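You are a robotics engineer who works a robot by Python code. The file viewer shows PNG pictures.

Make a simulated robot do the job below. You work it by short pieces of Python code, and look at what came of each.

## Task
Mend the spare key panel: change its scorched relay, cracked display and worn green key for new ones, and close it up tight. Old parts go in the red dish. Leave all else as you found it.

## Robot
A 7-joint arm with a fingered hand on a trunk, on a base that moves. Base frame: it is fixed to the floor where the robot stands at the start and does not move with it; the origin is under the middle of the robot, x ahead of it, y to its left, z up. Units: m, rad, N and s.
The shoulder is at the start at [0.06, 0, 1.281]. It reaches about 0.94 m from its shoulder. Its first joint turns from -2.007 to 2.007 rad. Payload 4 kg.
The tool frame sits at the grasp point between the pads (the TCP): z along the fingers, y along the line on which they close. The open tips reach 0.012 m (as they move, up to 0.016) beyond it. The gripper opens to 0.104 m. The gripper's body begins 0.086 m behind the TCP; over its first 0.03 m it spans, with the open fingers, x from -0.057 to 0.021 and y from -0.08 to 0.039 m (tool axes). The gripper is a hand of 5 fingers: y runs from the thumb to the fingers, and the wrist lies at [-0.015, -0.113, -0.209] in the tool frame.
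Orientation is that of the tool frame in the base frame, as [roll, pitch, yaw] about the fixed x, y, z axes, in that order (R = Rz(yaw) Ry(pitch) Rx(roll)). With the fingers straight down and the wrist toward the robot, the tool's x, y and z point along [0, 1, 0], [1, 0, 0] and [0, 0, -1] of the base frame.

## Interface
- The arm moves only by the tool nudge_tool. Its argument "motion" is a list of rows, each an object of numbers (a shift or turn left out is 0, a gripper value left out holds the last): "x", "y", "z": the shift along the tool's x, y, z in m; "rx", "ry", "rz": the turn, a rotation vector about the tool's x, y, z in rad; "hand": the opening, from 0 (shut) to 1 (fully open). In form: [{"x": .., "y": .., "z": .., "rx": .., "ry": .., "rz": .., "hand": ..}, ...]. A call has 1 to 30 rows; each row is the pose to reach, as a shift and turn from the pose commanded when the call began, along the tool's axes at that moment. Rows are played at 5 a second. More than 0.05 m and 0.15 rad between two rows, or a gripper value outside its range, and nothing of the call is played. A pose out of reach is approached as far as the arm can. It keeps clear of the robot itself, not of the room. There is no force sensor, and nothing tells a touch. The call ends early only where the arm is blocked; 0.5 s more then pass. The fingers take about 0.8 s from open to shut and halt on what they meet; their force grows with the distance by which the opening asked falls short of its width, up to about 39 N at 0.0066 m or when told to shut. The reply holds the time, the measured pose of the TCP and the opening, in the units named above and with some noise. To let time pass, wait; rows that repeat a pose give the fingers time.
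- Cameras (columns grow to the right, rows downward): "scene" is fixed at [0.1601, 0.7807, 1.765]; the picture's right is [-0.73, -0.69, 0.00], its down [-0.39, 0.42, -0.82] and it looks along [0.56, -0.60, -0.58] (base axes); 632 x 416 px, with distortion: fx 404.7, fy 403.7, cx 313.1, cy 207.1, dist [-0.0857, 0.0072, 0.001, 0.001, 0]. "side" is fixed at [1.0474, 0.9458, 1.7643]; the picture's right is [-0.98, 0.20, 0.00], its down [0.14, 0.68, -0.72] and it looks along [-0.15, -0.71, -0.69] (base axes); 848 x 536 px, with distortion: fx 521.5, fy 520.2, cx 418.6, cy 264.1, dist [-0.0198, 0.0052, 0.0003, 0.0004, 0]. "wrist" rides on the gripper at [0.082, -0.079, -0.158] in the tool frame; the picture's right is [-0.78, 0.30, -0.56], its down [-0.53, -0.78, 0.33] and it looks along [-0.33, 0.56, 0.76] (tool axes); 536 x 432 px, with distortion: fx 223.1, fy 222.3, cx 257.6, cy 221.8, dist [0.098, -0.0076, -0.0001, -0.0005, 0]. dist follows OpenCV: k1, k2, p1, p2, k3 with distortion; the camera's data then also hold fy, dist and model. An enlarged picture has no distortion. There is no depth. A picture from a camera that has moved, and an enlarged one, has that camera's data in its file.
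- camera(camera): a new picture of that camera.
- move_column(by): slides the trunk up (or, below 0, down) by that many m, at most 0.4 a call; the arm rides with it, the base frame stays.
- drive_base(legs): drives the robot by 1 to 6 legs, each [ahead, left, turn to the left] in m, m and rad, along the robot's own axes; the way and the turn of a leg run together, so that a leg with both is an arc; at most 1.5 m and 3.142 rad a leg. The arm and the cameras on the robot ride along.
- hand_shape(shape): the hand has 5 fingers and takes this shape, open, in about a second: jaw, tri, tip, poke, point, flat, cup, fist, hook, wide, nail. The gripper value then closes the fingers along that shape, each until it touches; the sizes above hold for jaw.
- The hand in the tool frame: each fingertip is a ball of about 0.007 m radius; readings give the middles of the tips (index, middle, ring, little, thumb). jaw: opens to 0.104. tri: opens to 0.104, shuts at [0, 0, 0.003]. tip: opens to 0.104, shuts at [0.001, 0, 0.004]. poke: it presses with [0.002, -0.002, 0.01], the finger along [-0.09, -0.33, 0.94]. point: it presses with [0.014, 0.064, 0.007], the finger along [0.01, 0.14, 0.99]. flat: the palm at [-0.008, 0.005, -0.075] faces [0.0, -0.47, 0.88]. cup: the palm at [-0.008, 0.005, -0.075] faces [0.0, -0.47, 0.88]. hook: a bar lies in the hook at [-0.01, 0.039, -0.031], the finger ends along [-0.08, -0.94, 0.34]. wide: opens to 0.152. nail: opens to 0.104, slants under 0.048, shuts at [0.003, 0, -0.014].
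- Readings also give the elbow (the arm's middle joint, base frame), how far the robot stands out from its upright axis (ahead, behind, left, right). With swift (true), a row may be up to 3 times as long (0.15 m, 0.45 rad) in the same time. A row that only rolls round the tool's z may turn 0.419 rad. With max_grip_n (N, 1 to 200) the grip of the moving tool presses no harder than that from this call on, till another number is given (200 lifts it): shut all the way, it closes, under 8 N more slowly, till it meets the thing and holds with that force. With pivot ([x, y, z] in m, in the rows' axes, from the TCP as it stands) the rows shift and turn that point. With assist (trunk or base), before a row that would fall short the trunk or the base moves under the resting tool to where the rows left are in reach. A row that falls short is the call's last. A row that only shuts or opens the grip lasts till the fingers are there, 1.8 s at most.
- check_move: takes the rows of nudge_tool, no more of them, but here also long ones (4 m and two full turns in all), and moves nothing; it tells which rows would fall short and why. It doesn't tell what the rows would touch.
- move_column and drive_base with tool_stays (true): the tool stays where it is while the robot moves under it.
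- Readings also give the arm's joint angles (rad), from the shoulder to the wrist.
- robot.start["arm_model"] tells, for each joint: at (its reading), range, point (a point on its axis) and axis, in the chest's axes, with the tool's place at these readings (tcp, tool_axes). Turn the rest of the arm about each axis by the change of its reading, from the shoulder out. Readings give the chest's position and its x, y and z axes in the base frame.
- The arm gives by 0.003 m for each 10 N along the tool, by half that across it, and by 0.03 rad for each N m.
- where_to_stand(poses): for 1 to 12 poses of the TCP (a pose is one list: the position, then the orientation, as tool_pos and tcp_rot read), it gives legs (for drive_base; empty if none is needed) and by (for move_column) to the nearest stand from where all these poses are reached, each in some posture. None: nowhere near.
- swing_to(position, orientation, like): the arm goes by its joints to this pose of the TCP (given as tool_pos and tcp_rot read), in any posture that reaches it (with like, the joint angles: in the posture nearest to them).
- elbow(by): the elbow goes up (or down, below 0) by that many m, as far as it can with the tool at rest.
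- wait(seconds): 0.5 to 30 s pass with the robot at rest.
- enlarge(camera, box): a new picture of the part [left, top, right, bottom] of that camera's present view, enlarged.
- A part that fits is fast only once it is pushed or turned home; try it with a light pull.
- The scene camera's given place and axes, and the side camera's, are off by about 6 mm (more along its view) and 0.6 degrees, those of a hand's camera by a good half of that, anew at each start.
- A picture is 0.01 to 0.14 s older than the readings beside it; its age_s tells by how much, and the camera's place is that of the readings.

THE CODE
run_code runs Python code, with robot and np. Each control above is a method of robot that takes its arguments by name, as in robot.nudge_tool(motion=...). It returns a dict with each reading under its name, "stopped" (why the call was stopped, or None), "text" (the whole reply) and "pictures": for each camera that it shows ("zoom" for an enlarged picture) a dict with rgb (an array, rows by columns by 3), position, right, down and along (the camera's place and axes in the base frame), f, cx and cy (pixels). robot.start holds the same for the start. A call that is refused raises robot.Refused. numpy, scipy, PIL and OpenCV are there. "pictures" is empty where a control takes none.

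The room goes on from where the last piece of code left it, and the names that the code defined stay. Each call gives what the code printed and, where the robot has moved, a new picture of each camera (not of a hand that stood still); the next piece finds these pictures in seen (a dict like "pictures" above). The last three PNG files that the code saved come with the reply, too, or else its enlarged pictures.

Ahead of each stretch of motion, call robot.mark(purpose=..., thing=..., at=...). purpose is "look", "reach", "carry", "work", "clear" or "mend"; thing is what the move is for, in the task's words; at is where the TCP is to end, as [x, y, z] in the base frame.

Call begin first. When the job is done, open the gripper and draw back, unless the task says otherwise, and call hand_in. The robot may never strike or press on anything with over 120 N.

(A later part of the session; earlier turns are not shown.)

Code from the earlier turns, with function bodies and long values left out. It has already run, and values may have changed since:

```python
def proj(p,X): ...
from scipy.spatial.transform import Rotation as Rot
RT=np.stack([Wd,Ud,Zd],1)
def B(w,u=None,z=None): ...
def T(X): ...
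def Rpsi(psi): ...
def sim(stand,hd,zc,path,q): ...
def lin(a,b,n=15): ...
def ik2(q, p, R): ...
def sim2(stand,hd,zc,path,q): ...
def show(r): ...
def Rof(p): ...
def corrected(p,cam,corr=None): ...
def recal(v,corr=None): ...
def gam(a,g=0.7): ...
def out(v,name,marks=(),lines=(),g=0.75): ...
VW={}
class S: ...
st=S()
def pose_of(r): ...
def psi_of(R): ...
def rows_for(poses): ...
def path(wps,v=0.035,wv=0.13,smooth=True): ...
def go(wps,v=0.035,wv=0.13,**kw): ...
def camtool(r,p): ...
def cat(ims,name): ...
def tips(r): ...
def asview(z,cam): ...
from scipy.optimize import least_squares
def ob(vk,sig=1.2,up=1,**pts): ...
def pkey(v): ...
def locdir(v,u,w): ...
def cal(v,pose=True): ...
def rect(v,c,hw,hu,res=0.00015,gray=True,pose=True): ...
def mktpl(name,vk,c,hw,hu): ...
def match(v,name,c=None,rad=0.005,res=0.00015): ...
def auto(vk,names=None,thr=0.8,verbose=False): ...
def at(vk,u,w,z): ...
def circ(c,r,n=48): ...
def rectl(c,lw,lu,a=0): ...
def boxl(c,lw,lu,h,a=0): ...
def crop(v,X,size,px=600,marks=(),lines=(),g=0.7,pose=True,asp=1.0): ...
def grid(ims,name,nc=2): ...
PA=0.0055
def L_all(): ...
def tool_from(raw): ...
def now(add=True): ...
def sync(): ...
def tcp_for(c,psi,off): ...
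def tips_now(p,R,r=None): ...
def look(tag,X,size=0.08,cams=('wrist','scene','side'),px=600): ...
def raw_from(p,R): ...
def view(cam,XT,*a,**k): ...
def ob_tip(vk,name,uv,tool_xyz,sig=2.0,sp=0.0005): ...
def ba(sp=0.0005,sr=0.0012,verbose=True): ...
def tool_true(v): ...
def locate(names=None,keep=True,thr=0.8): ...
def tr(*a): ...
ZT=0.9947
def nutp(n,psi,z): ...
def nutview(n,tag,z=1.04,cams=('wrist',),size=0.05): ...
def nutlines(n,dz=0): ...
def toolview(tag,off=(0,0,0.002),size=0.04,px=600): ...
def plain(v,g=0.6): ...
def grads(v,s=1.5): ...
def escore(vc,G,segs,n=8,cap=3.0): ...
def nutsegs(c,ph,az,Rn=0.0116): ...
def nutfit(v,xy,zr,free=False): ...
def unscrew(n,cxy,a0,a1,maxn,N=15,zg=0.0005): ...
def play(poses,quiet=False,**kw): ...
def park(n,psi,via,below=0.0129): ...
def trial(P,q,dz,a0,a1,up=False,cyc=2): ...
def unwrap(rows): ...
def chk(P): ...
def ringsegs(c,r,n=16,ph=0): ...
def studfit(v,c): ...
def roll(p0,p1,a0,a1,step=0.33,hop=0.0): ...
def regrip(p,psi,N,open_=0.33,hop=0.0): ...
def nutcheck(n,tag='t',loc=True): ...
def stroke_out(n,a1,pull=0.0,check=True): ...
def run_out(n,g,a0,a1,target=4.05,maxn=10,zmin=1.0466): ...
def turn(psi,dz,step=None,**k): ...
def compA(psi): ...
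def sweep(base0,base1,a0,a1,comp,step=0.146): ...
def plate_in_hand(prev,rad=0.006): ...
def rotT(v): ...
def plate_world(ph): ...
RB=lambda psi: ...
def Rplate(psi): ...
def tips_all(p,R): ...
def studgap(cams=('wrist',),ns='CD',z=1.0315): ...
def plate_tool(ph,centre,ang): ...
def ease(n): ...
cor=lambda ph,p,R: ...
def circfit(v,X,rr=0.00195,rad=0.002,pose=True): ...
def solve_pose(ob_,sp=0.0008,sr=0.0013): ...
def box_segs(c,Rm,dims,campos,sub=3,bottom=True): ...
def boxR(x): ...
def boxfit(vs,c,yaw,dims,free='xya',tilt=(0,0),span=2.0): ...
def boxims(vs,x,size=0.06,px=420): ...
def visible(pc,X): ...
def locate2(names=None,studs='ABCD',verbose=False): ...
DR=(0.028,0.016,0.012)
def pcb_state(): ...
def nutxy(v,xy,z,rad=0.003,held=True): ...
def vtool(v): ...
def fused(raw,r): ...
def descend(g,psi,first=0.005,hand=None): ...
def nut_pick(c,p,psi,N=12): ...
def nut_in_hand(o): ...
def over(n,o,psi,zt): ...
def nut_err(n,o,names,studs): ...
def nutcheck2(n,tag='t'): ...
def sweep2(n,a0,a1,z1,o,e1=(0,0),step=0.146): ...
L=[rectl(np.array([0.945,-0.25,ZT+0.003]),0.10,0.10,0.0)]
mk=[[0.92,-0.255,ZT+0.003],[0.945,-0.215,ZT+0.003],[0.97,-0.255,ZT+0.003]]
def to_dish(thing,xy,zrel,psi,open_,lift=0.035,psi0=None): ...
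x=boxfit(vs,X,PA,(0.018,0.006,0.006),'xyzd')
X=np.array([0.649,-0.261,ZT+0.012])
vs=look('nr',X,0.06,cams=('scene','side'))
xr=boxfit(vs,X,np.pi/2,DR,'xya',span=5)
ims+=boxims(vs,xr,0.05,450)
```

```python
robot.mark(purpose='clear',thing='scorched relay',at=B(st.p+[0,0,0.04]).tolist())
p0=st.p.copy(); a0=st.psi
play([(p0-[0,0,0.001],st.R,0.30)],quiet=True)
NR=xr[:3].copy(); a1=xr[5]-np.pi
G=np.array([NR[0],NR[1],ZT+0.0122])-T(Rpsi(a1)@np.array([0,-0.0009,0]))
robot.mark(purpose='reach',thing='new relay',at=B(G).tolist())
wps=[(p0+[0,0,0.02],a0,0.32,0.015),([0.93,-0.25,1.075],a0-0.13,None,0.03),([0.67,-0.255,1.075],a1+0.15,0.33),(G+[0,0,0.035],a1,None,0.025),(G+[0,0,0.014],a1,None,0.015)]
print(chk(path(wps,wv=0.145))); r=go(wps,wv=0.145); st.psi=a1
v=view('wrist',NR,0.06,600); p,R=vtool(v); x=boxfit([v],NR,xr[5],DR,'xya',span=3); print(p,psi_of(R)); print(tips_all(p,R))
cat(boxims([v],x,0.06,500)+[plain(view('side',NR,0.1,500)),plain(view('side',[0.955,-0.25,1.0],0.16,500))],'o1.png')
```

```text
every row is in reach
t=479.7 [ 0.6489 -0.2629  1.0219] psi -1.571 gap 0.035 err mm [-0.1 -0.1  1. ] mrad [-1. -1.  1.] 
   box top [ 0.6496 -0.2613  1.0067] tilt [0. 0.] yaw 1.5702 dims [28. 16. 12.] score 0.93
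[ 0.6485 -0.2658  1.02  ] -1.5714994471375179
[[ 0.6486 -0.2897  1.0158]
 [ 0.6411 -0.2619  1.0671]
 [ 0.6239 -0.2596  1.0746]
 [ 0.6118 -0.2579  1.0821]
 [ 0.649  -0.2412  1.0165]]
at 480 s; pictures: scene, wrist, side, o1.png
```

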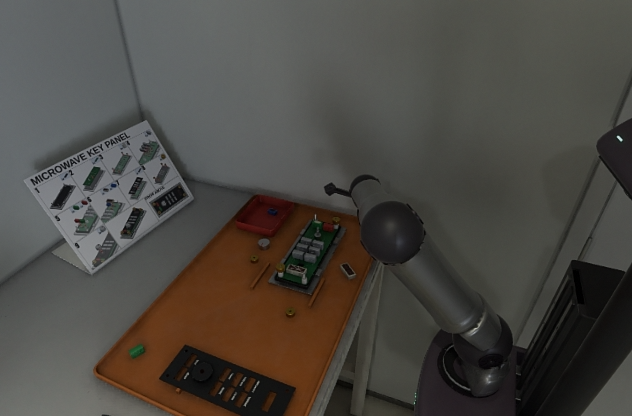

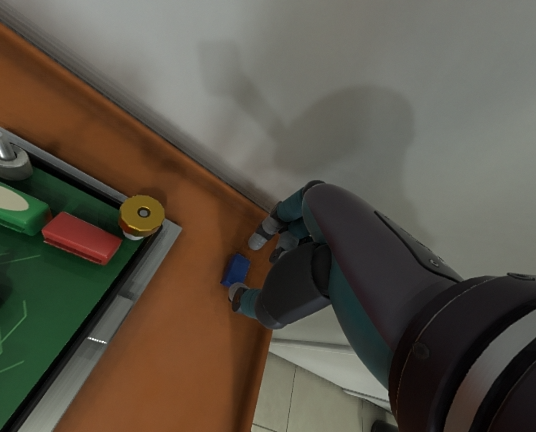

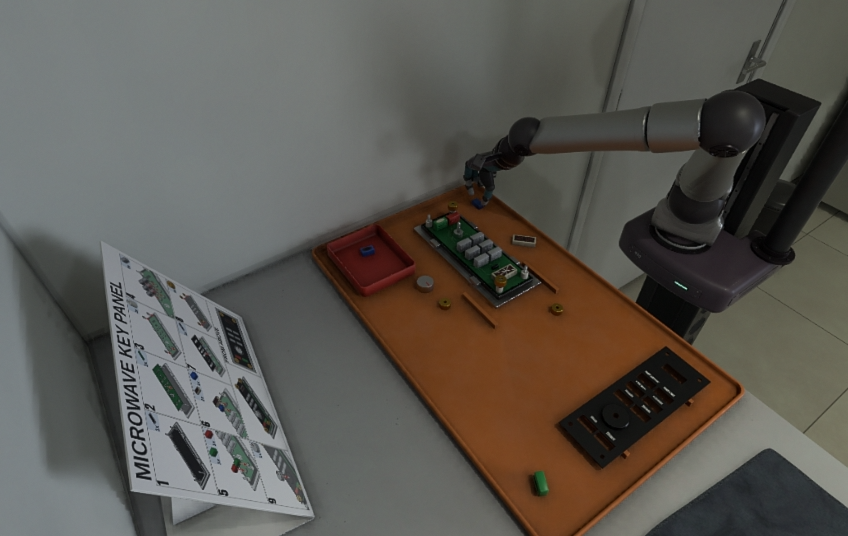

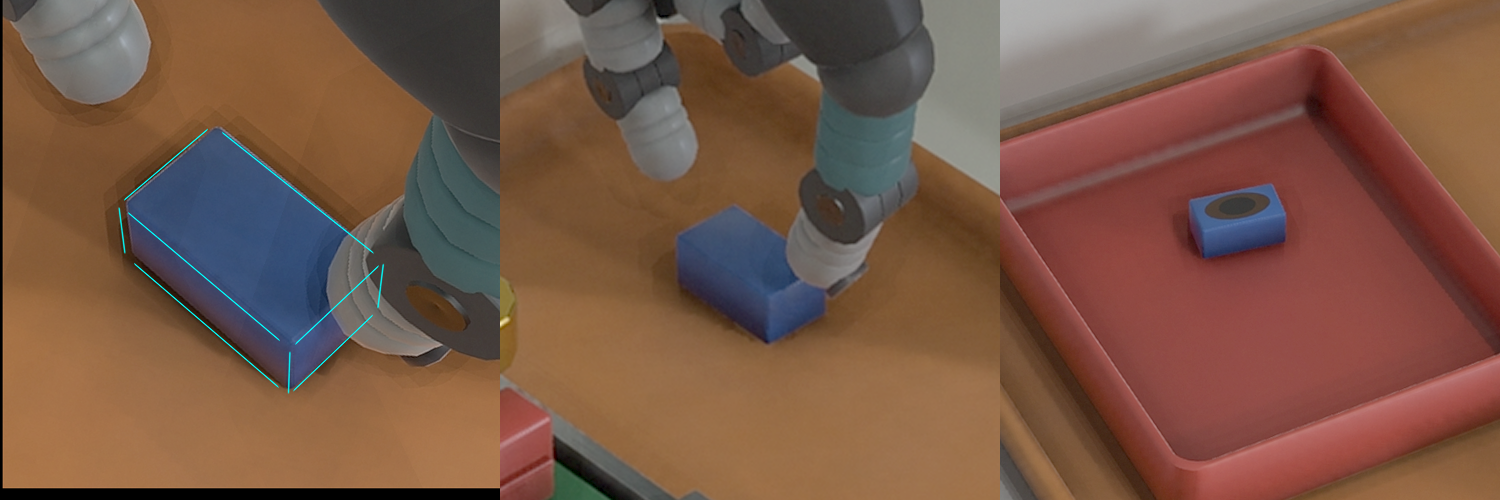

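```python
g=st.p+np.array([x[0]-p[0]-0.0002,x[1]-p[1]-0.0008,0]); g[2]=ZT+0.0120
r=go([(g+[0,0,0.010],a1,None,0.005),(g+[0,0,0.003],a1,None,0.007),(g,a1,None,0.003)],quiet=True)
r=play([(st.p,st.R,0.0)],max_grip_n=25)
def part_in_hand(dims,off,yaw_off=0.0,free='xyza',size=0.06,cams=('wrist',),tilt=(0,0),span=1.5):
    v=toolview('t',size=size); p,R=vtool(v); X=p+T(R@np.array(off)); vs=[v]+[view(c,X,size,240,1.0) for c in cams if c!='wrist']
    x=boxfit(vs,X,psi_of(R)+yaw_off,dims,free,tilt=tilt,span=span); o=R.T@B(x[:3]-p)
    print('   in hand mm',(o*1000).round(1),'yaw rel %.4f'%(x[5]-psi_of(R)-yaw_off),'tool',p); return o,x,vs
v=toolview('t',size=0.06); p,R=vtool(v); x=boxfit([v],[p[0],p[1],ZT+0.012],a1,DR,'xya'); o=R.T@B(x[:3]-p); print(o*1000,p,r['fingertips']); im0=boxims([v],x,0.05,420)
HR=np.array([0.7681,-0.0574,1.0273])
g=tcp_for(HR+[0,0,0.0105],PA,o)
robot.mark(purpose='carry',thing='new relay',at=B(g-[0,0,0.0105]).tolist())
p0=st.p.copy()
wps=[(p0+[0,0,0.01],a1,None,0.01),([0.655,-0.24,1.07],a1+0.15,None,0.03),([0.76,-0.07,1.07],PA-0.1),(g+[0,0,0.012],PA,None,0.02),(g,PA,None,0.008)]
print(chk(path(wps,wv=0.145))); r=go(wps,wv=0.145); st.psi=PA
locate2(None,'AD')
o,x,vs=part_in_hand(DR,o,free='xyzat',cams=('wrist','scene','side'))
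cat(im0+boxims(vs,x,0.05,420),'o1.png')
```

```text
t=482.0 [ 0.6502 -0.2597  1.0061] psi -1.570 gap 0.0254 err mm [ 0.4 -0.5 -0.6] mrad [-4. -1.  2.] 
   box top [ 0.6502 -0.2582  1.0067] tilt [0. 0.] yaw -1.4008 dims [28. 16. 12.] score 0.99
[ 0.3826 -1.9437 -1.2764] [ 0.6498 -0.2602  1.0054] [[0.0047, 0.0167, 0.0036], [-0.0081, -0.0039, -0.0499], [-0.0253, -0.0071, -0.0575], [-0.0359, -0.0078, -0.0637], [-0.0009, -0.0185, 0.0024]]
every row is in reach
t=486.0 [ 0.7714 -0.058   1.0365] psi 0.006 gap 0.0211 err mm [ 1.4 -0.2 -0. ] mrad [2. 4. 1.] 
   located [ 0.7715 -0.0571  1.0367] psi 0.0055 tilt [-0.0027  0.0002] vs cmd [1.5 0.6 0.1] vs reading [0.1 0.9 0.2] ['q2', 'q4', 'q5', 'Tcr', 'sD'] rms mm 0.15
   box top [ 0.7711 -0.0552  1.0361] tilt [-0.454  0.14 ] yaw 0.1409 dims [28. 16. 12.] score 1.58
   in hand mm [ 2.  -0.4  0.6] yaw rel 0.1354 tool [ 0.7715 -0.0571  1.0367]
at 486 s; pictures: scene, wrist, side, o1.png
```

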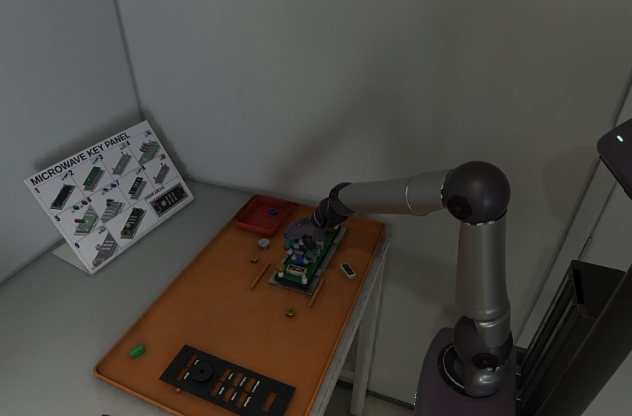

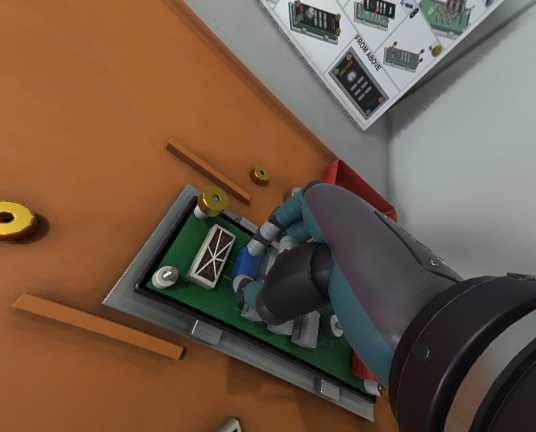

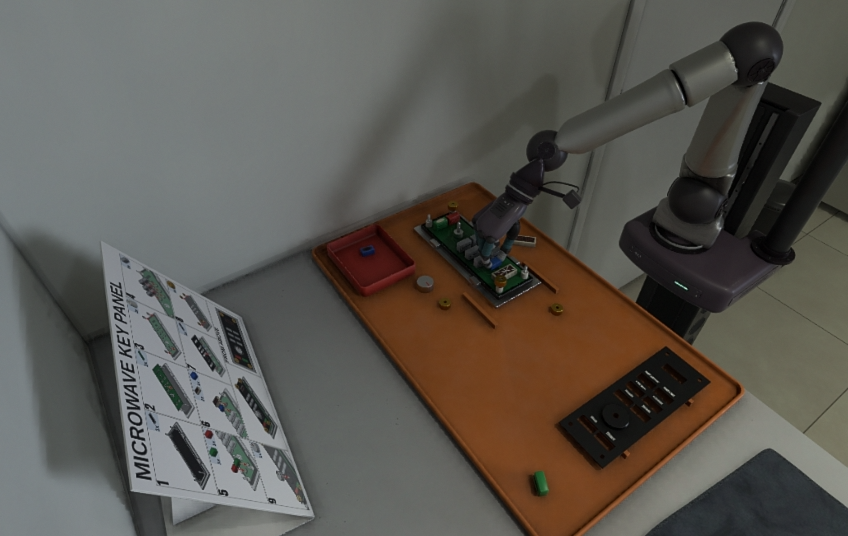

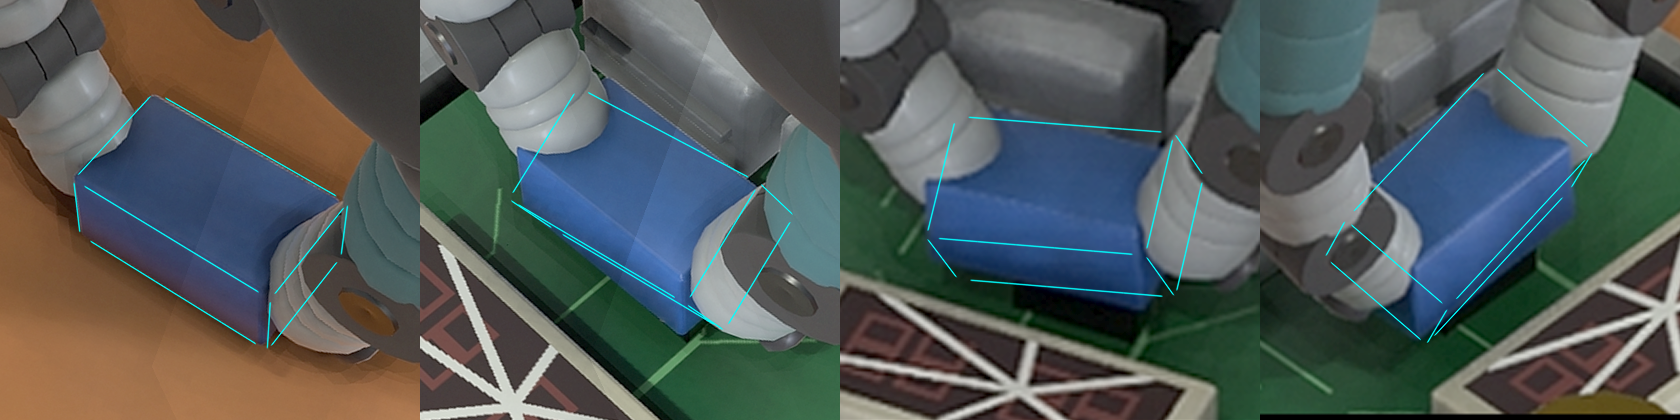

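```python
print(r['fingertips'])
p,R=st.loc
vs=look('r2',p,0.06)
best=None
for yaw in (0.0,0.1):
    for c0 in (p+[-0.001,0.001,0.001],):
        x=boxfit(vs,c0,yaw,DR,'xyza',span=1.0)
        x=boxfit(vs,x[:3],x[5],DR,'xyzat',span=0.5)
grid([crop(v,p-[0,0,0.004],0.05,560) for v in vs]+boxims(vs,x,0.05,560),'o1.png',3)
```

```text
[[0.0007, 0.0168, 0.0035], [-0.0075, -0.0016, -0.0588], [-0.0246, -0.004, -0.0663], [-0.0367, -0.0055, -0.0709], [-0.0004, -0.017, 0.002]]
   box top [ 0.7729 -0.0576  1.037 ] tilt [0. 0.] yaw 0.0112 dims [28. 16. 12.] score 1.62
   box top [ 0.7721 -0.057   1.0366] tilt [-0.087  0.158] yaw -0.0277 dims [28. 16. 12.] score 1.82
   box top [ 0.7717 -0.0582  1.0358] tilt [0. 0.] yaw 0.0356 dims [28. 16. 12.] score 1.81
   box top [ 0.7723 -0.0583  1.0354] tilt [-0.005  0.095] yaw 0.0048 dims [28. 16. 12.] score 1.85
at 486 s; pictures: o1.png
```

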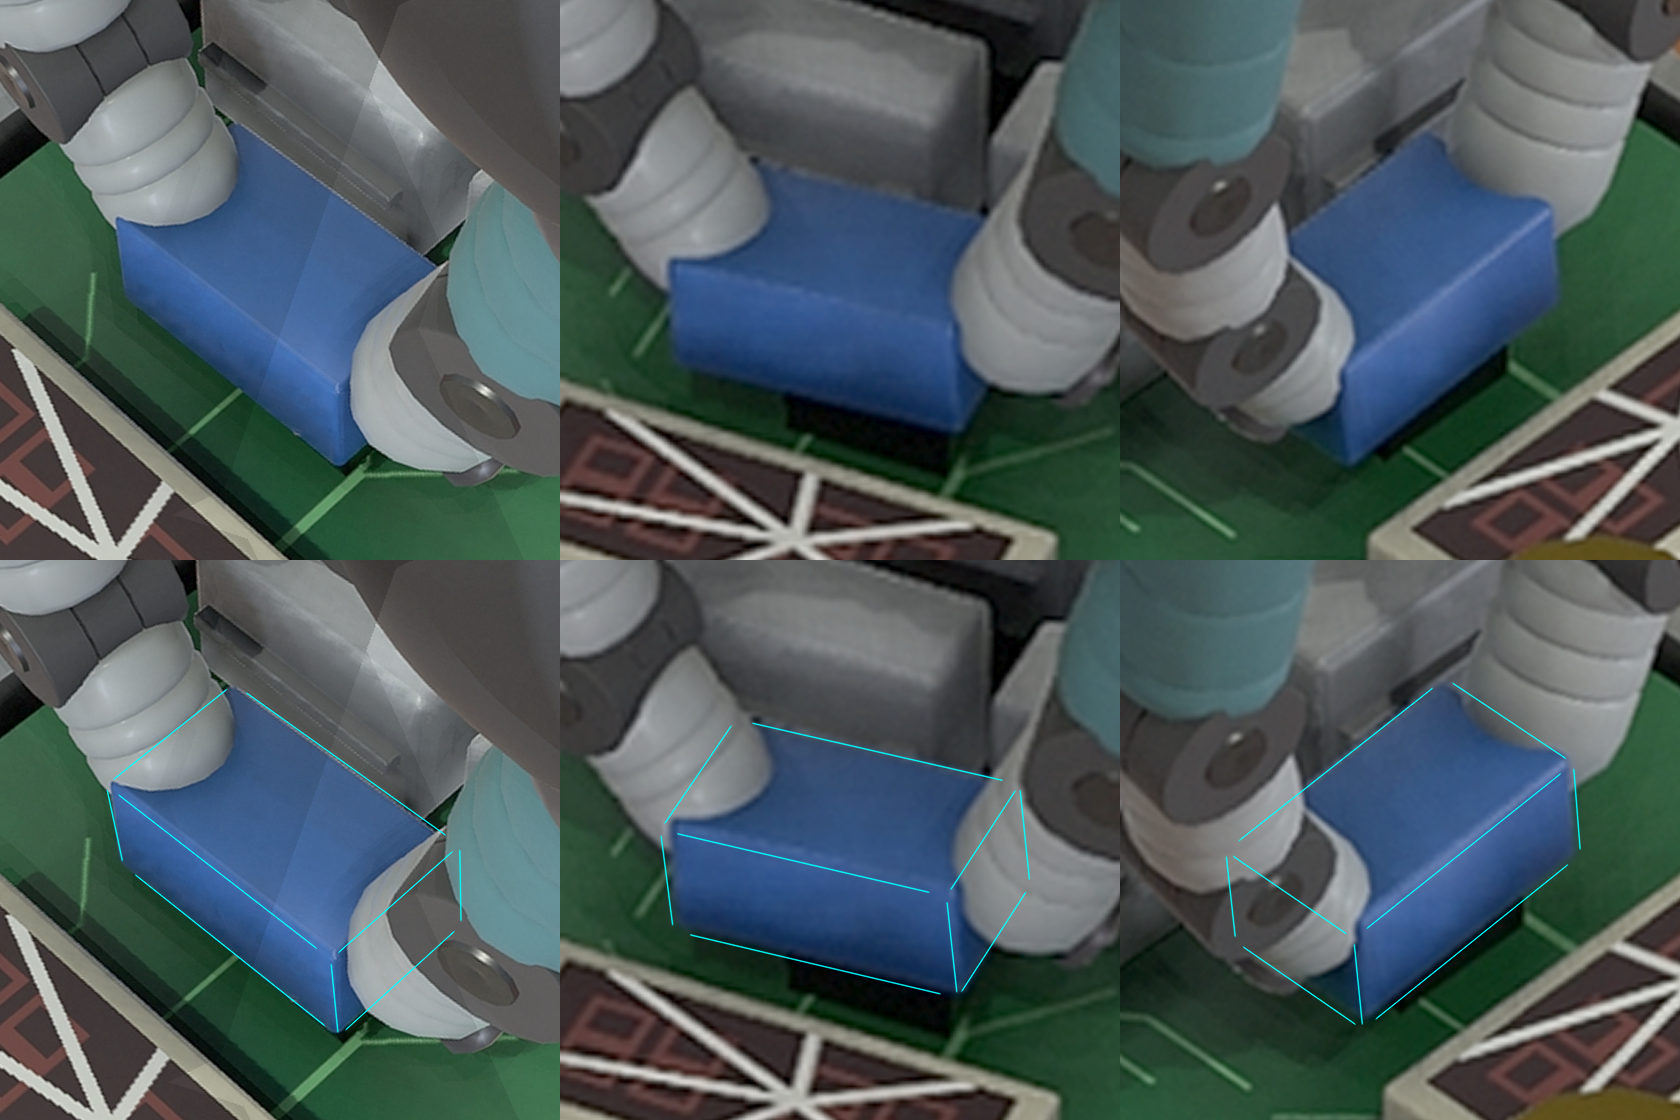

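```python
ims=[crop(v,p-[0,0,0.004],0.05,560) for v in vs]
def cornerfit(ims,pts,x0,dims,freed=True):
    def res(y):
        Rb=boxR(y[3:6]); d=np.array(dims)-y[6]
        return np.r_[np.ravel([proj(ims[k].v,B(y[:3]+Rb@np.array([a*d[0]/2,b*d[1]/2,-y[6]/2-h*d[2]])))-np.array(uv) for k,a,b,h,uv in pts])/2,(y[6]-0.0005)/0.0005]
    s=least_squares(res,np.r_[x0[:6],0.0005],x_scale=[1e-3]*3+[0.05]*3+[1e-3],loss='soft_l1'); print(s.x.round(4),'res px',(s.fun[:-1]*2).round(0)); return np.r_[s.x[:6],dims]
pts=[(0,1,1,0,(118,220)),(0,1,-1,0,(235,124)),(0,-1,1,0,(340,388)),(0,1,1,1,(127,300)),(0,-1,1,1,(337,465)),
(1,1,1,0,(110,261)),(1,-1,1,0,(392,322)),(1,1,1,1,(118,365)),(1,-1,1,1,(400,433)),
(2,-1,-1,0,(308,137)),(2,-1,1,0,(430,205)),(2,1,1,0,(225,373)),(2,-1,1,1,(438,298)),(2,1,1,1,(230,466))]
x=cornerfit(ims,pts,x,DR); cat(boxims(vs,x,0.05,560),'o1.png')
```

```text
[ 0.7719 -0.0586  1.0355  0.0605  0.0638  0.0319  0.0006] res px [ 1. -0.  3.  3.  4.  1. -1. -2.  5. -1. -2.  3. -1.  9. -5. -1. -5. -2. -2. -2.  1.  1. -2.  1.  3. -0.  5. -0.]
at 486 s; pictures: o1.png
```

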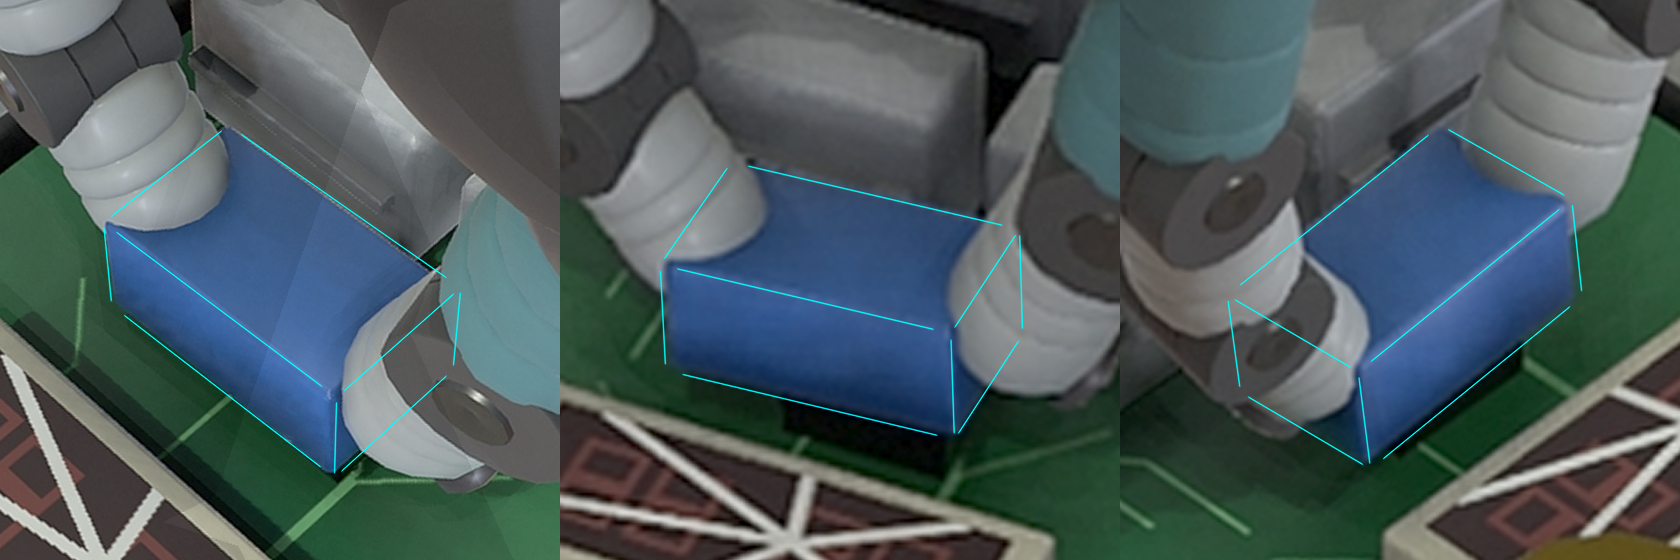

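```python
def align(x,loc,top,yaw,frac=1.0):
    """commanded pose that brings the held box (pose x) to top/yaw, level"""
    dR=boxR([0,0,yaw])@boxR(x[3:6]).T; rv=Rot.from_matrix(dR).as_rotvec()*frac; dR=Rot.from_rotvec(rv).as_matrix()
    pn=np.array(top)+dR@(loc[0]-x[:3]); return st.p+(pn-loc[0]),rotT(rv)@st.R
def held_pose(x,loc0,loc1):
    dR=RT.T@loc1[1]@loc0[1].T@RT; Rb=dR@boxR(x[3:6]); n=Rb[:,2]; t=np.array([-n[1],n[0]]); yaw=np.arctan2(*(Rot.from_rotvec([t[0],t[1],0]).as_matrix().T@Rb)[1::-1,0])
    return np.r_[loc1[0]+dR@(x[:3]-loc0[0]),t,yaw,x[6:]]
loc0=st.loc; x0=x.copy()
g,Rg=align(x,loc0,[0.7680,-0.0575,1.0345],PA)
r=go([(g,Rg,None,0.002)],wv=0.045)
locate2(None,'AD'); x=held_pose(x0,loc0,st.loc); print(x)
vs=look('r3',x[:3],0.06); cat(boxims(vs,x,0.05,560),'o1.png')
```

```text
t=487.2 [ 0.7664 -0.0564  1.0362] psi -0.015 gap 0.0211 err mm [0.2 0.1 0.8] mrad [-1. -0.  4.] 
   located [ 0.7668 -0.0563  1.0343] psi -0.0151 tilt [ 0.0627 -0.0636] vs cmd [ 0.7  0.3 -1.1] vs reading [ 0.4  0.1 -1.9] ['q4', 'Tcr', 'sD'] rms mm 0.21
[ 0.7672 -0.0579  1.0333 -0.002  -0.0031  0.0094  0.028   0.016   0.012 ]
at 487 s; pictures: scene, wrist, side, o1.png
```

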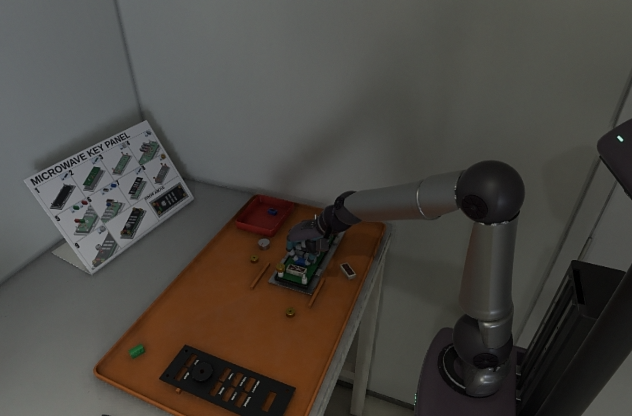

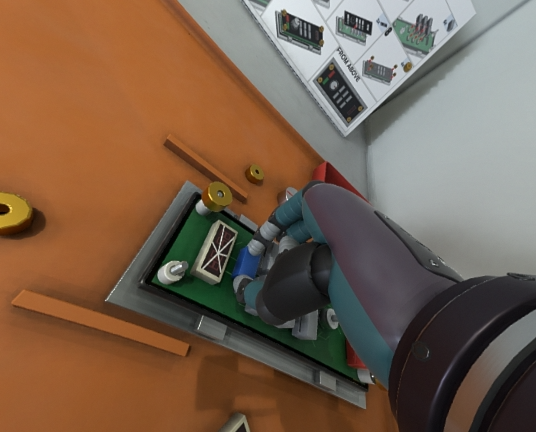

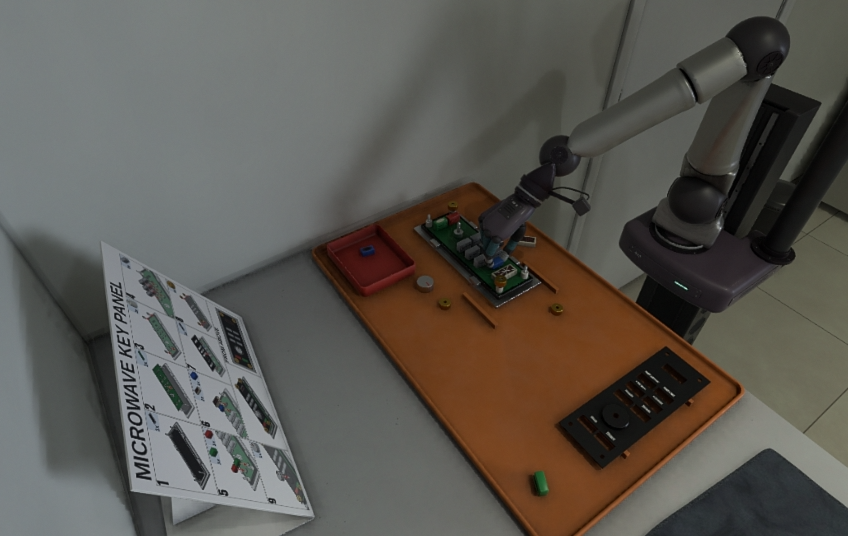

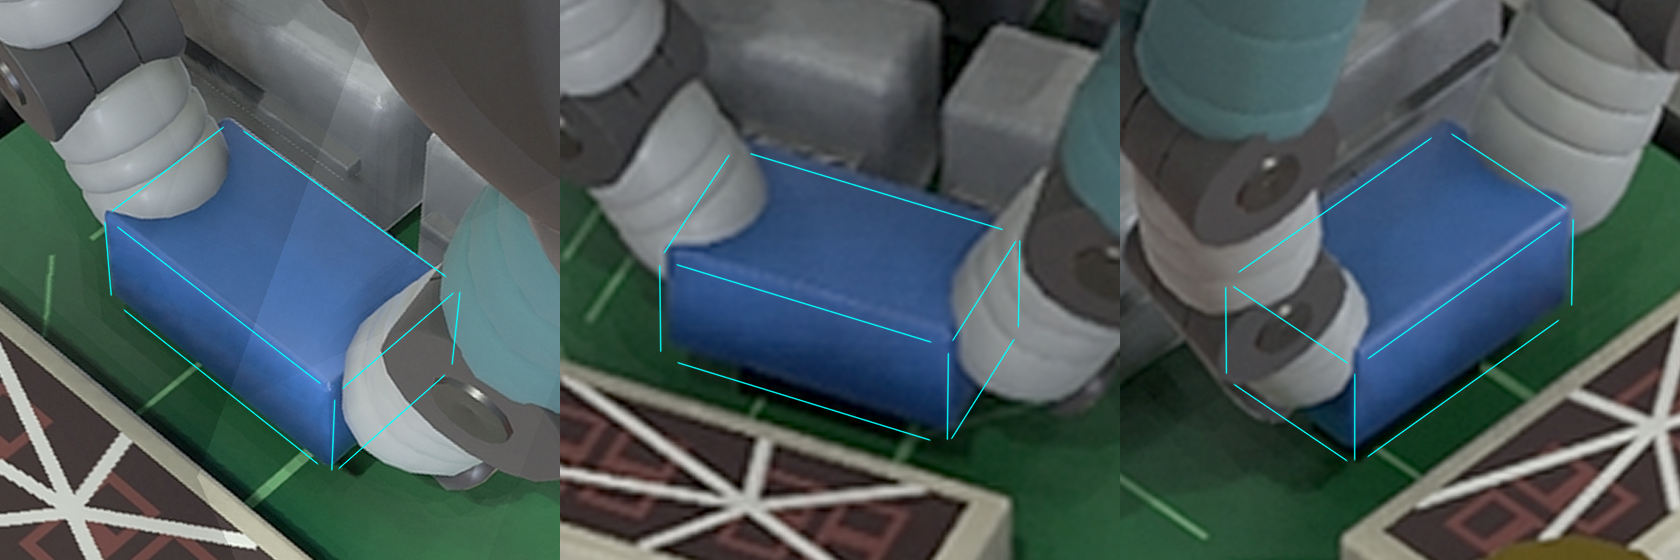

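```python
def bluev(v):
    q=dict(v); a=v['rgb'].astype(np.float32); s=a.sum(2)+30; b=np.clip((a[...,2]-a[...,0])/s*600,0,255); q['rgb']=np.dstack([b,b,a.mean(2)*1.5]).clip(0,255).astype(np.uint8); return q
x1=boxfit([bluev(v) for v in vs],x[:3]+[0,0,0.001],x[5],(0.0277,0.0157,0.0117),'xyz',span=0.6)
x1=boxfit([bluev(v) for v in vs],x1[:3],x1[5],(0.0277,0.0157,0.0117),'xyzat',span=0.3)
cat(boxims(vs,x1,0.05,560),'o1.png')
```

```text
box top [ 0.7671 -0.0577  1.0341] tilt [0. 0.] yaw 0.0094 dims [27.7 15.7 11.7] score 2.62
   box top [ 0.7672 -0.0578  1.034 ] tilt [-0.023  0.014] yaw -0.0054 dims [27.7 15.7 11.7] score 2.67
at 487 s; pictures: o1.png
```

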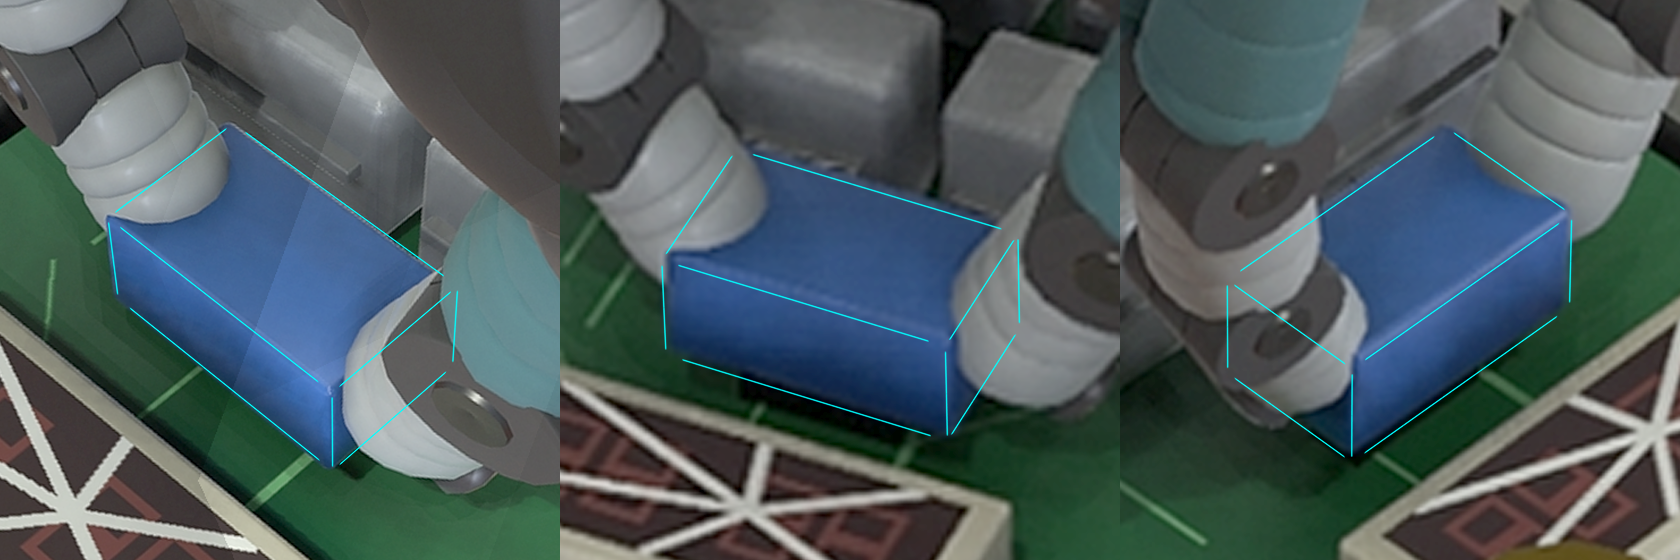

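```python
robot.mark(purpose='work',thing='new relay',at=B(st.p-[0,0,0.007]).tolist())
DRf=(0.0277,0.0157,0.0117)
g=st.p+[0.0006,0,0]
r=go([(g-[0,0,0.001],st.R,None,0.001),(g-[0,0,0.0075],st.R,None,0.0013)])
locate2(None,'AD'); x=held_pose(x0,loc0,st.loc); print(x)
vs=look('r3',x[:3],0.06)
x1=boxfit([bluev(v) for v in vs],x[:3]+[0,0,0.001],x[5],DRf,'xyz',span=1.0)
x1=boxfit([bluev(v) for v in vs],x1[:3],x1[5],DRf,'xyzat',span=0.3)
cat(boxims(vs,x1,0.05,560),'o1.png')
```

```text
t=489.0 [ 0.7682 -0.0568  1.031 ] psi -0.014 gap 0.0212 err mm [ 1.4 -0.2  3.1] mrad [-3. -2.  5.] 
   located [ 0.7675 -0.0564  1.0292] psi -0.0144 tilt [ 0.0638 -0.0642] vs cmd [0.8 0.2 1.3] vs reading [-0.6  0.4 -1.8] ['q2', 'Tcr', 'sD'] rms mm 0.54
[ 0.7679 -0.058   1.0282 -0.0026 -0.0042  0.0101  0.028   0.016   0.012 ]
   box top [ 0.7684 -0.0567  1.0302] tilt [0. 0.] yaw 0.0101 dims [27.7 15.7 11.7] score 2.43
   box top [ 0.768  -0.0561  1.0308] tilt [-0.063 -0.023] yaw -0.0297 dims [27.7 15.7 11.7] score 2.73
at 489 s; pictures: scene, wrist, side, o1.png
```

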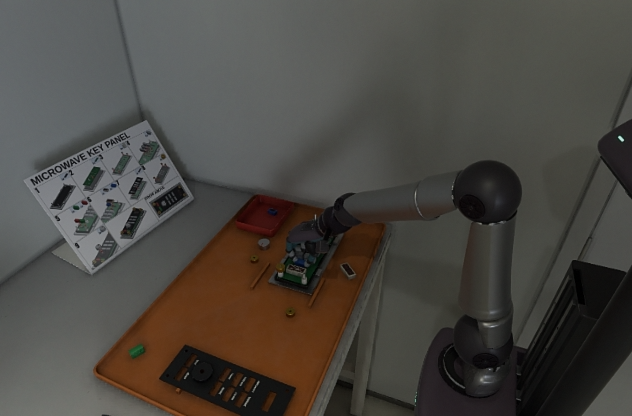

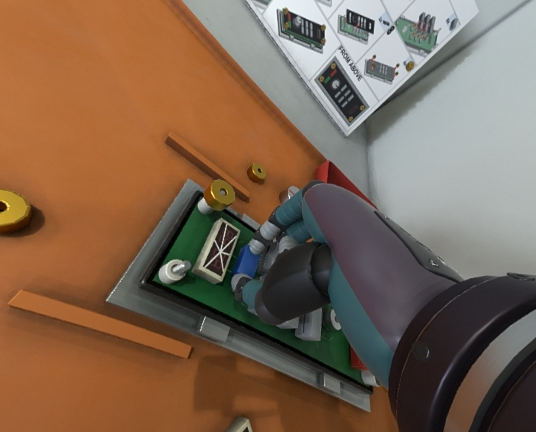

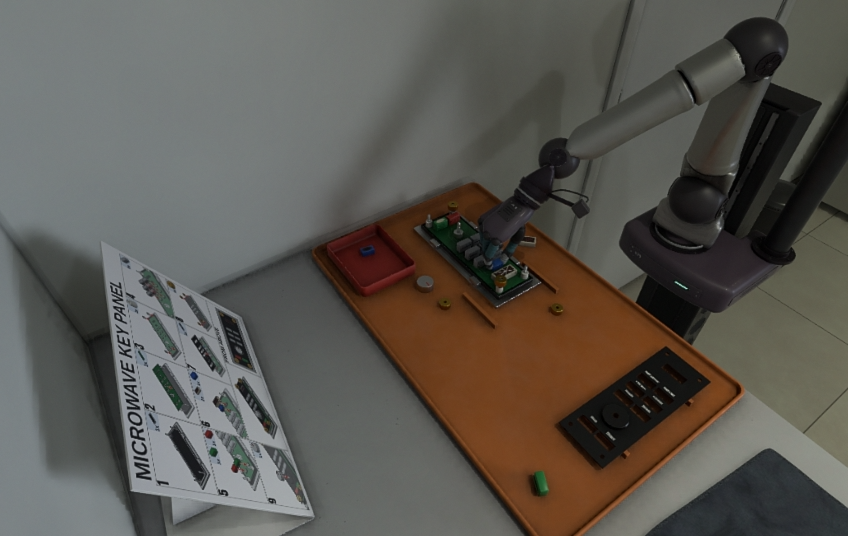

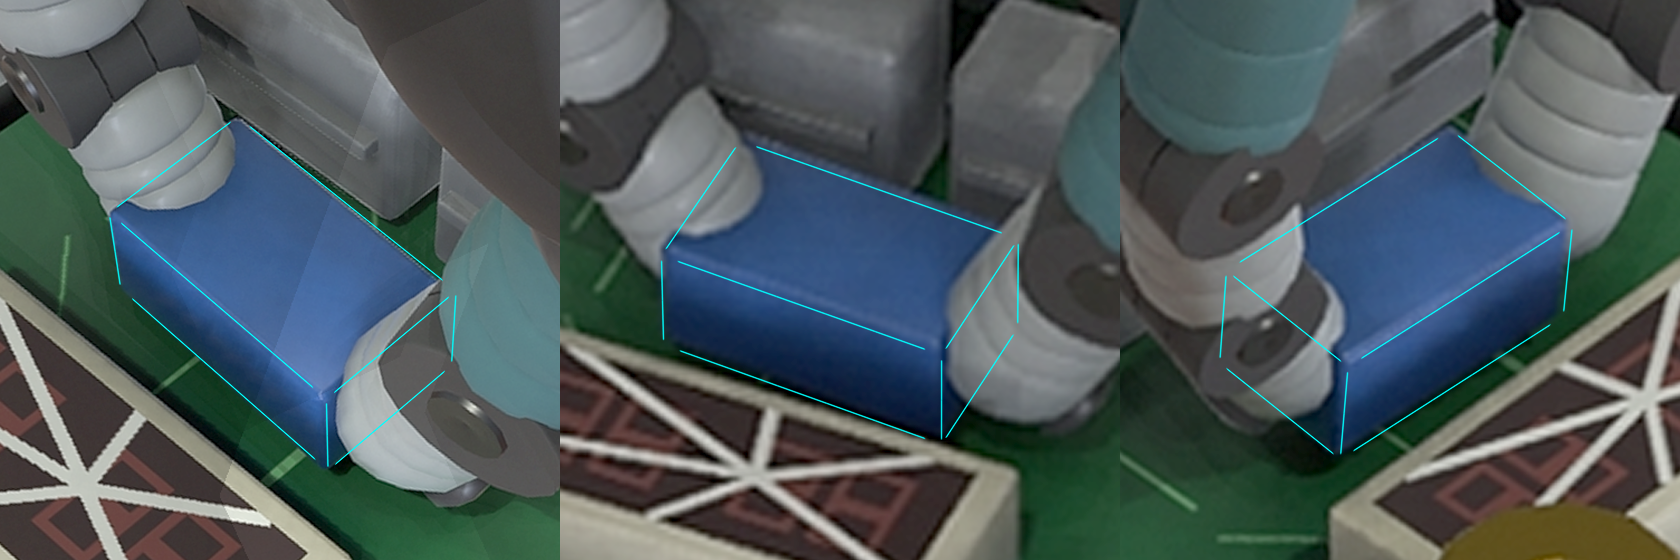

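```python
r=go([(st.p-[0,0,0.005],st.R,None,0.001)])
locate2(None,'AD'); x=held_pose(x0,loc0,st.loc); print(x, r['fingertips'])
vs=look('r3',x[:3],0.06)
x1=boxfit([bluev(v) for v in vs],[0.768,-0.057,1.028],0,DRf,'xyz',span=1.5)
x1=boxfit([bluev(v) for v in vs],x1[:3],x1[5],DRf,'xyzat',span=0.3)
cat(boxims(vs,x1,0.05,560),'o1.png')
```

```text
t=490.3 [ 0.7677 -0.0572  1.027 ] psi -0.015 gap 0.021 err mm [ 1.  -0.6  4.1] mrad [-1. -3.  4.] 
   located [ 0.7678 -0.0563  1.0255] psi -0.0161 tilt [ 0.0649 -0.0641] vs cmd [1.1 0.2 2.6] vs reading [ 0.2  0.8 -1.5] ['q2', 'Tcr', 'sD'] rms mm 0.53
[ 0.7683 -0.0579  1.0245 -0.0024 -0.0054  0.0085  0.028   0.016   0.012 ] [[0.0007, 0.0168, 0.0035], [-0.0075, -0.0016, -0.0588], [-0.0246, -0.004, -0.0663], [-0.0367, -0.0055, -0.0709], [-0.0002, -0.0171, 0.0024]]
   box top [ 0.7673 -0.0555  1.0299] tilt [0. 0.] yaw 0.0000 dims [27.7 15.7 11.7] score 2.56
   box top [ 0.7693 -0.0562  1.0285] tilt [-0.019  0.123] yaw -0.0549 dims [27.7 15.7 11.7] score 2.54
at 490 s; pictures: scene, wrist, side, o1.png
```

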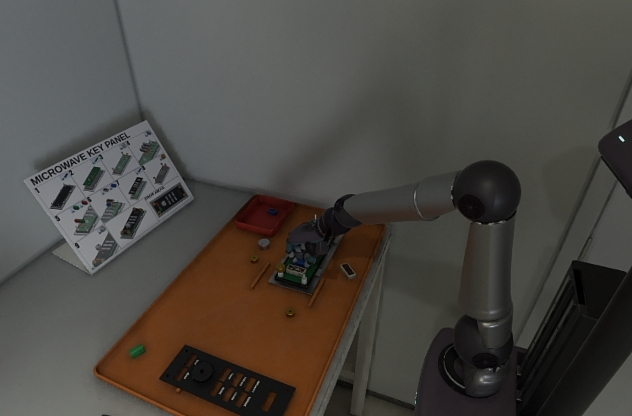

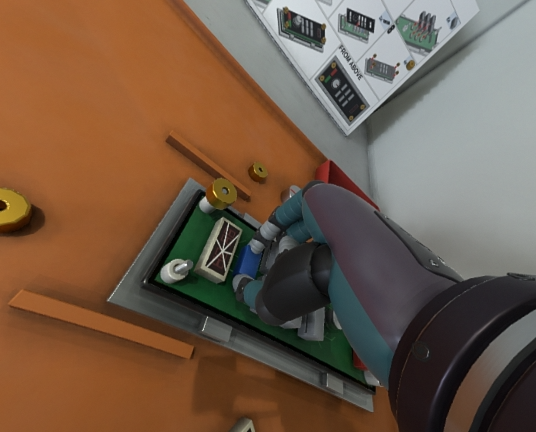

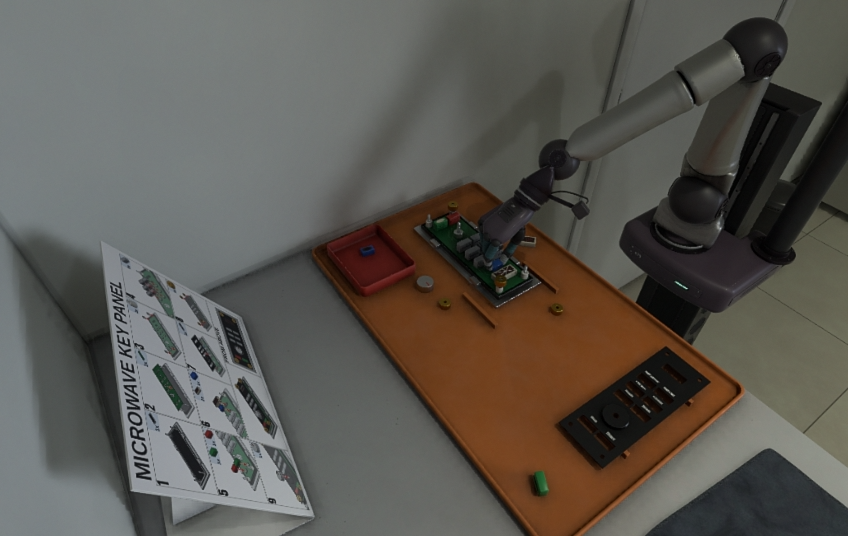

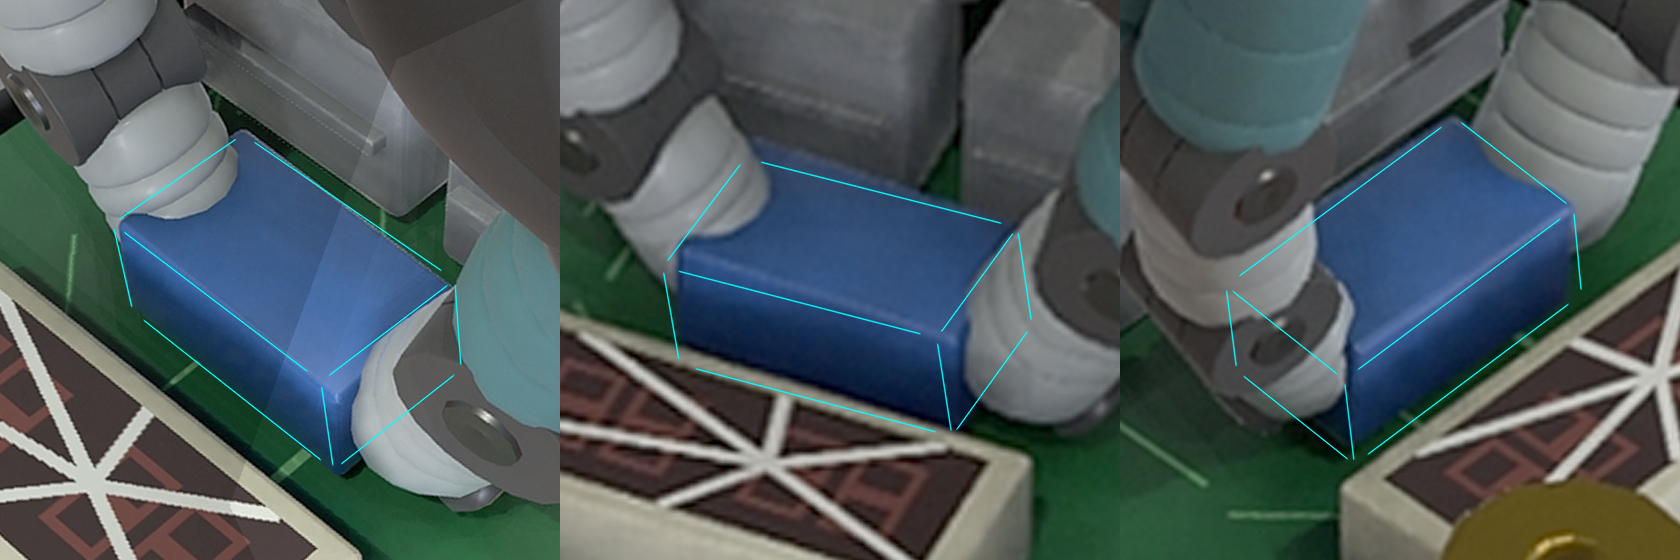

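```python
L=lambda v:list(box_segs(np.array([0.7682,-0.0572,1.0273]),boxR([0,0,PA]),DR,T(v['position'])))
X=np.array([0.7682,-0.0572,1.024])
grid([crop(VW[t+c],X,0.045,500,lines=L(VW[t+c])) for t in ('r0','r3') for c in ('wr','sc','si')],'o1.png',3)
```

```text
at 490 s; pictures: o1.png
```

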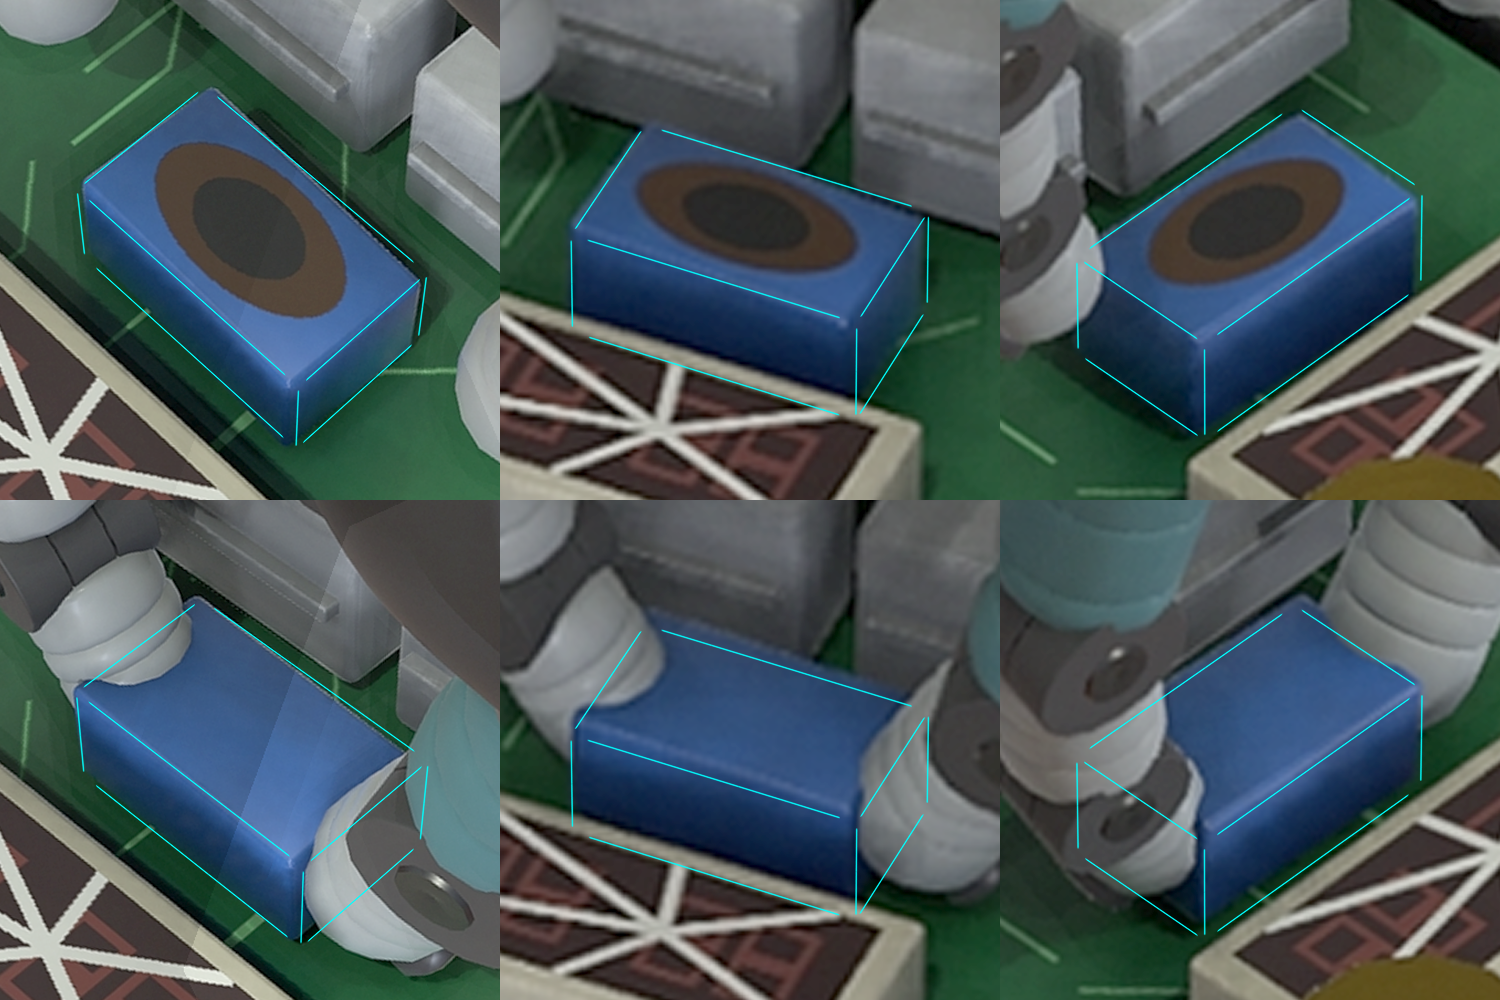

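```python
p0=st.p.copy(); c=np.array([0.7682,-0.0572,0])
play([(p0+[0,0,0.003],st.R,0.30)],quiet=True)
r=go([(c+[0.0003,0,1.0465],PA,None,0.008)],quiet=True); st.psi=PA
r=play([(st.p,st.R,0.0)],max_grip_n=10); print(r['fingertips'])
locate2(None,'AD')
vs=look('r4',[0.7682,-0.0572,1.028],0.06)
cat([crop(v,X,0.045,500,lines=L(v)) for v in vs],'o1.png'); print(tips_all(*st.loc))
```

```text
t=494.1 [ 0.7699 -0.0557  1.0478] psi 0.007 gap 0.0 err mm [1.4 1.5 1.3] mrad [-4. -6.  2.] 
[[0.0011, 0.0044, 0.0038], [-0.0082, -0.0038, -0.0471], [-0.0249, -0.0068, -0.0549], [-0.036, -0.0078, -0.0616], [0.0005, -0.0082, 0.0026]]
   located [ 0.7695 -0.0559  1.0468] psi 0.0089 tilt [ 0.0051 -0.0042] vs cmd [1.  1.3 0.3] vs reading [-0.4 -0.3 -1. ] ['q2', 'q3', 'q4', 'q5', 'Tcr', 'sD'] rms mm 0.20
[[ 0.7739 -0.0548  1.0431]
 [ 0.7655 -0.064   1.0939]
 [ 0.7626 -0.0807  1.1018]
 [ 0.7617 -0.0917  1.1085]
 [ 0.7613 -0.0555  1.0442]]
at 494 s; pictures: scene, wrist, side, o1.png
```

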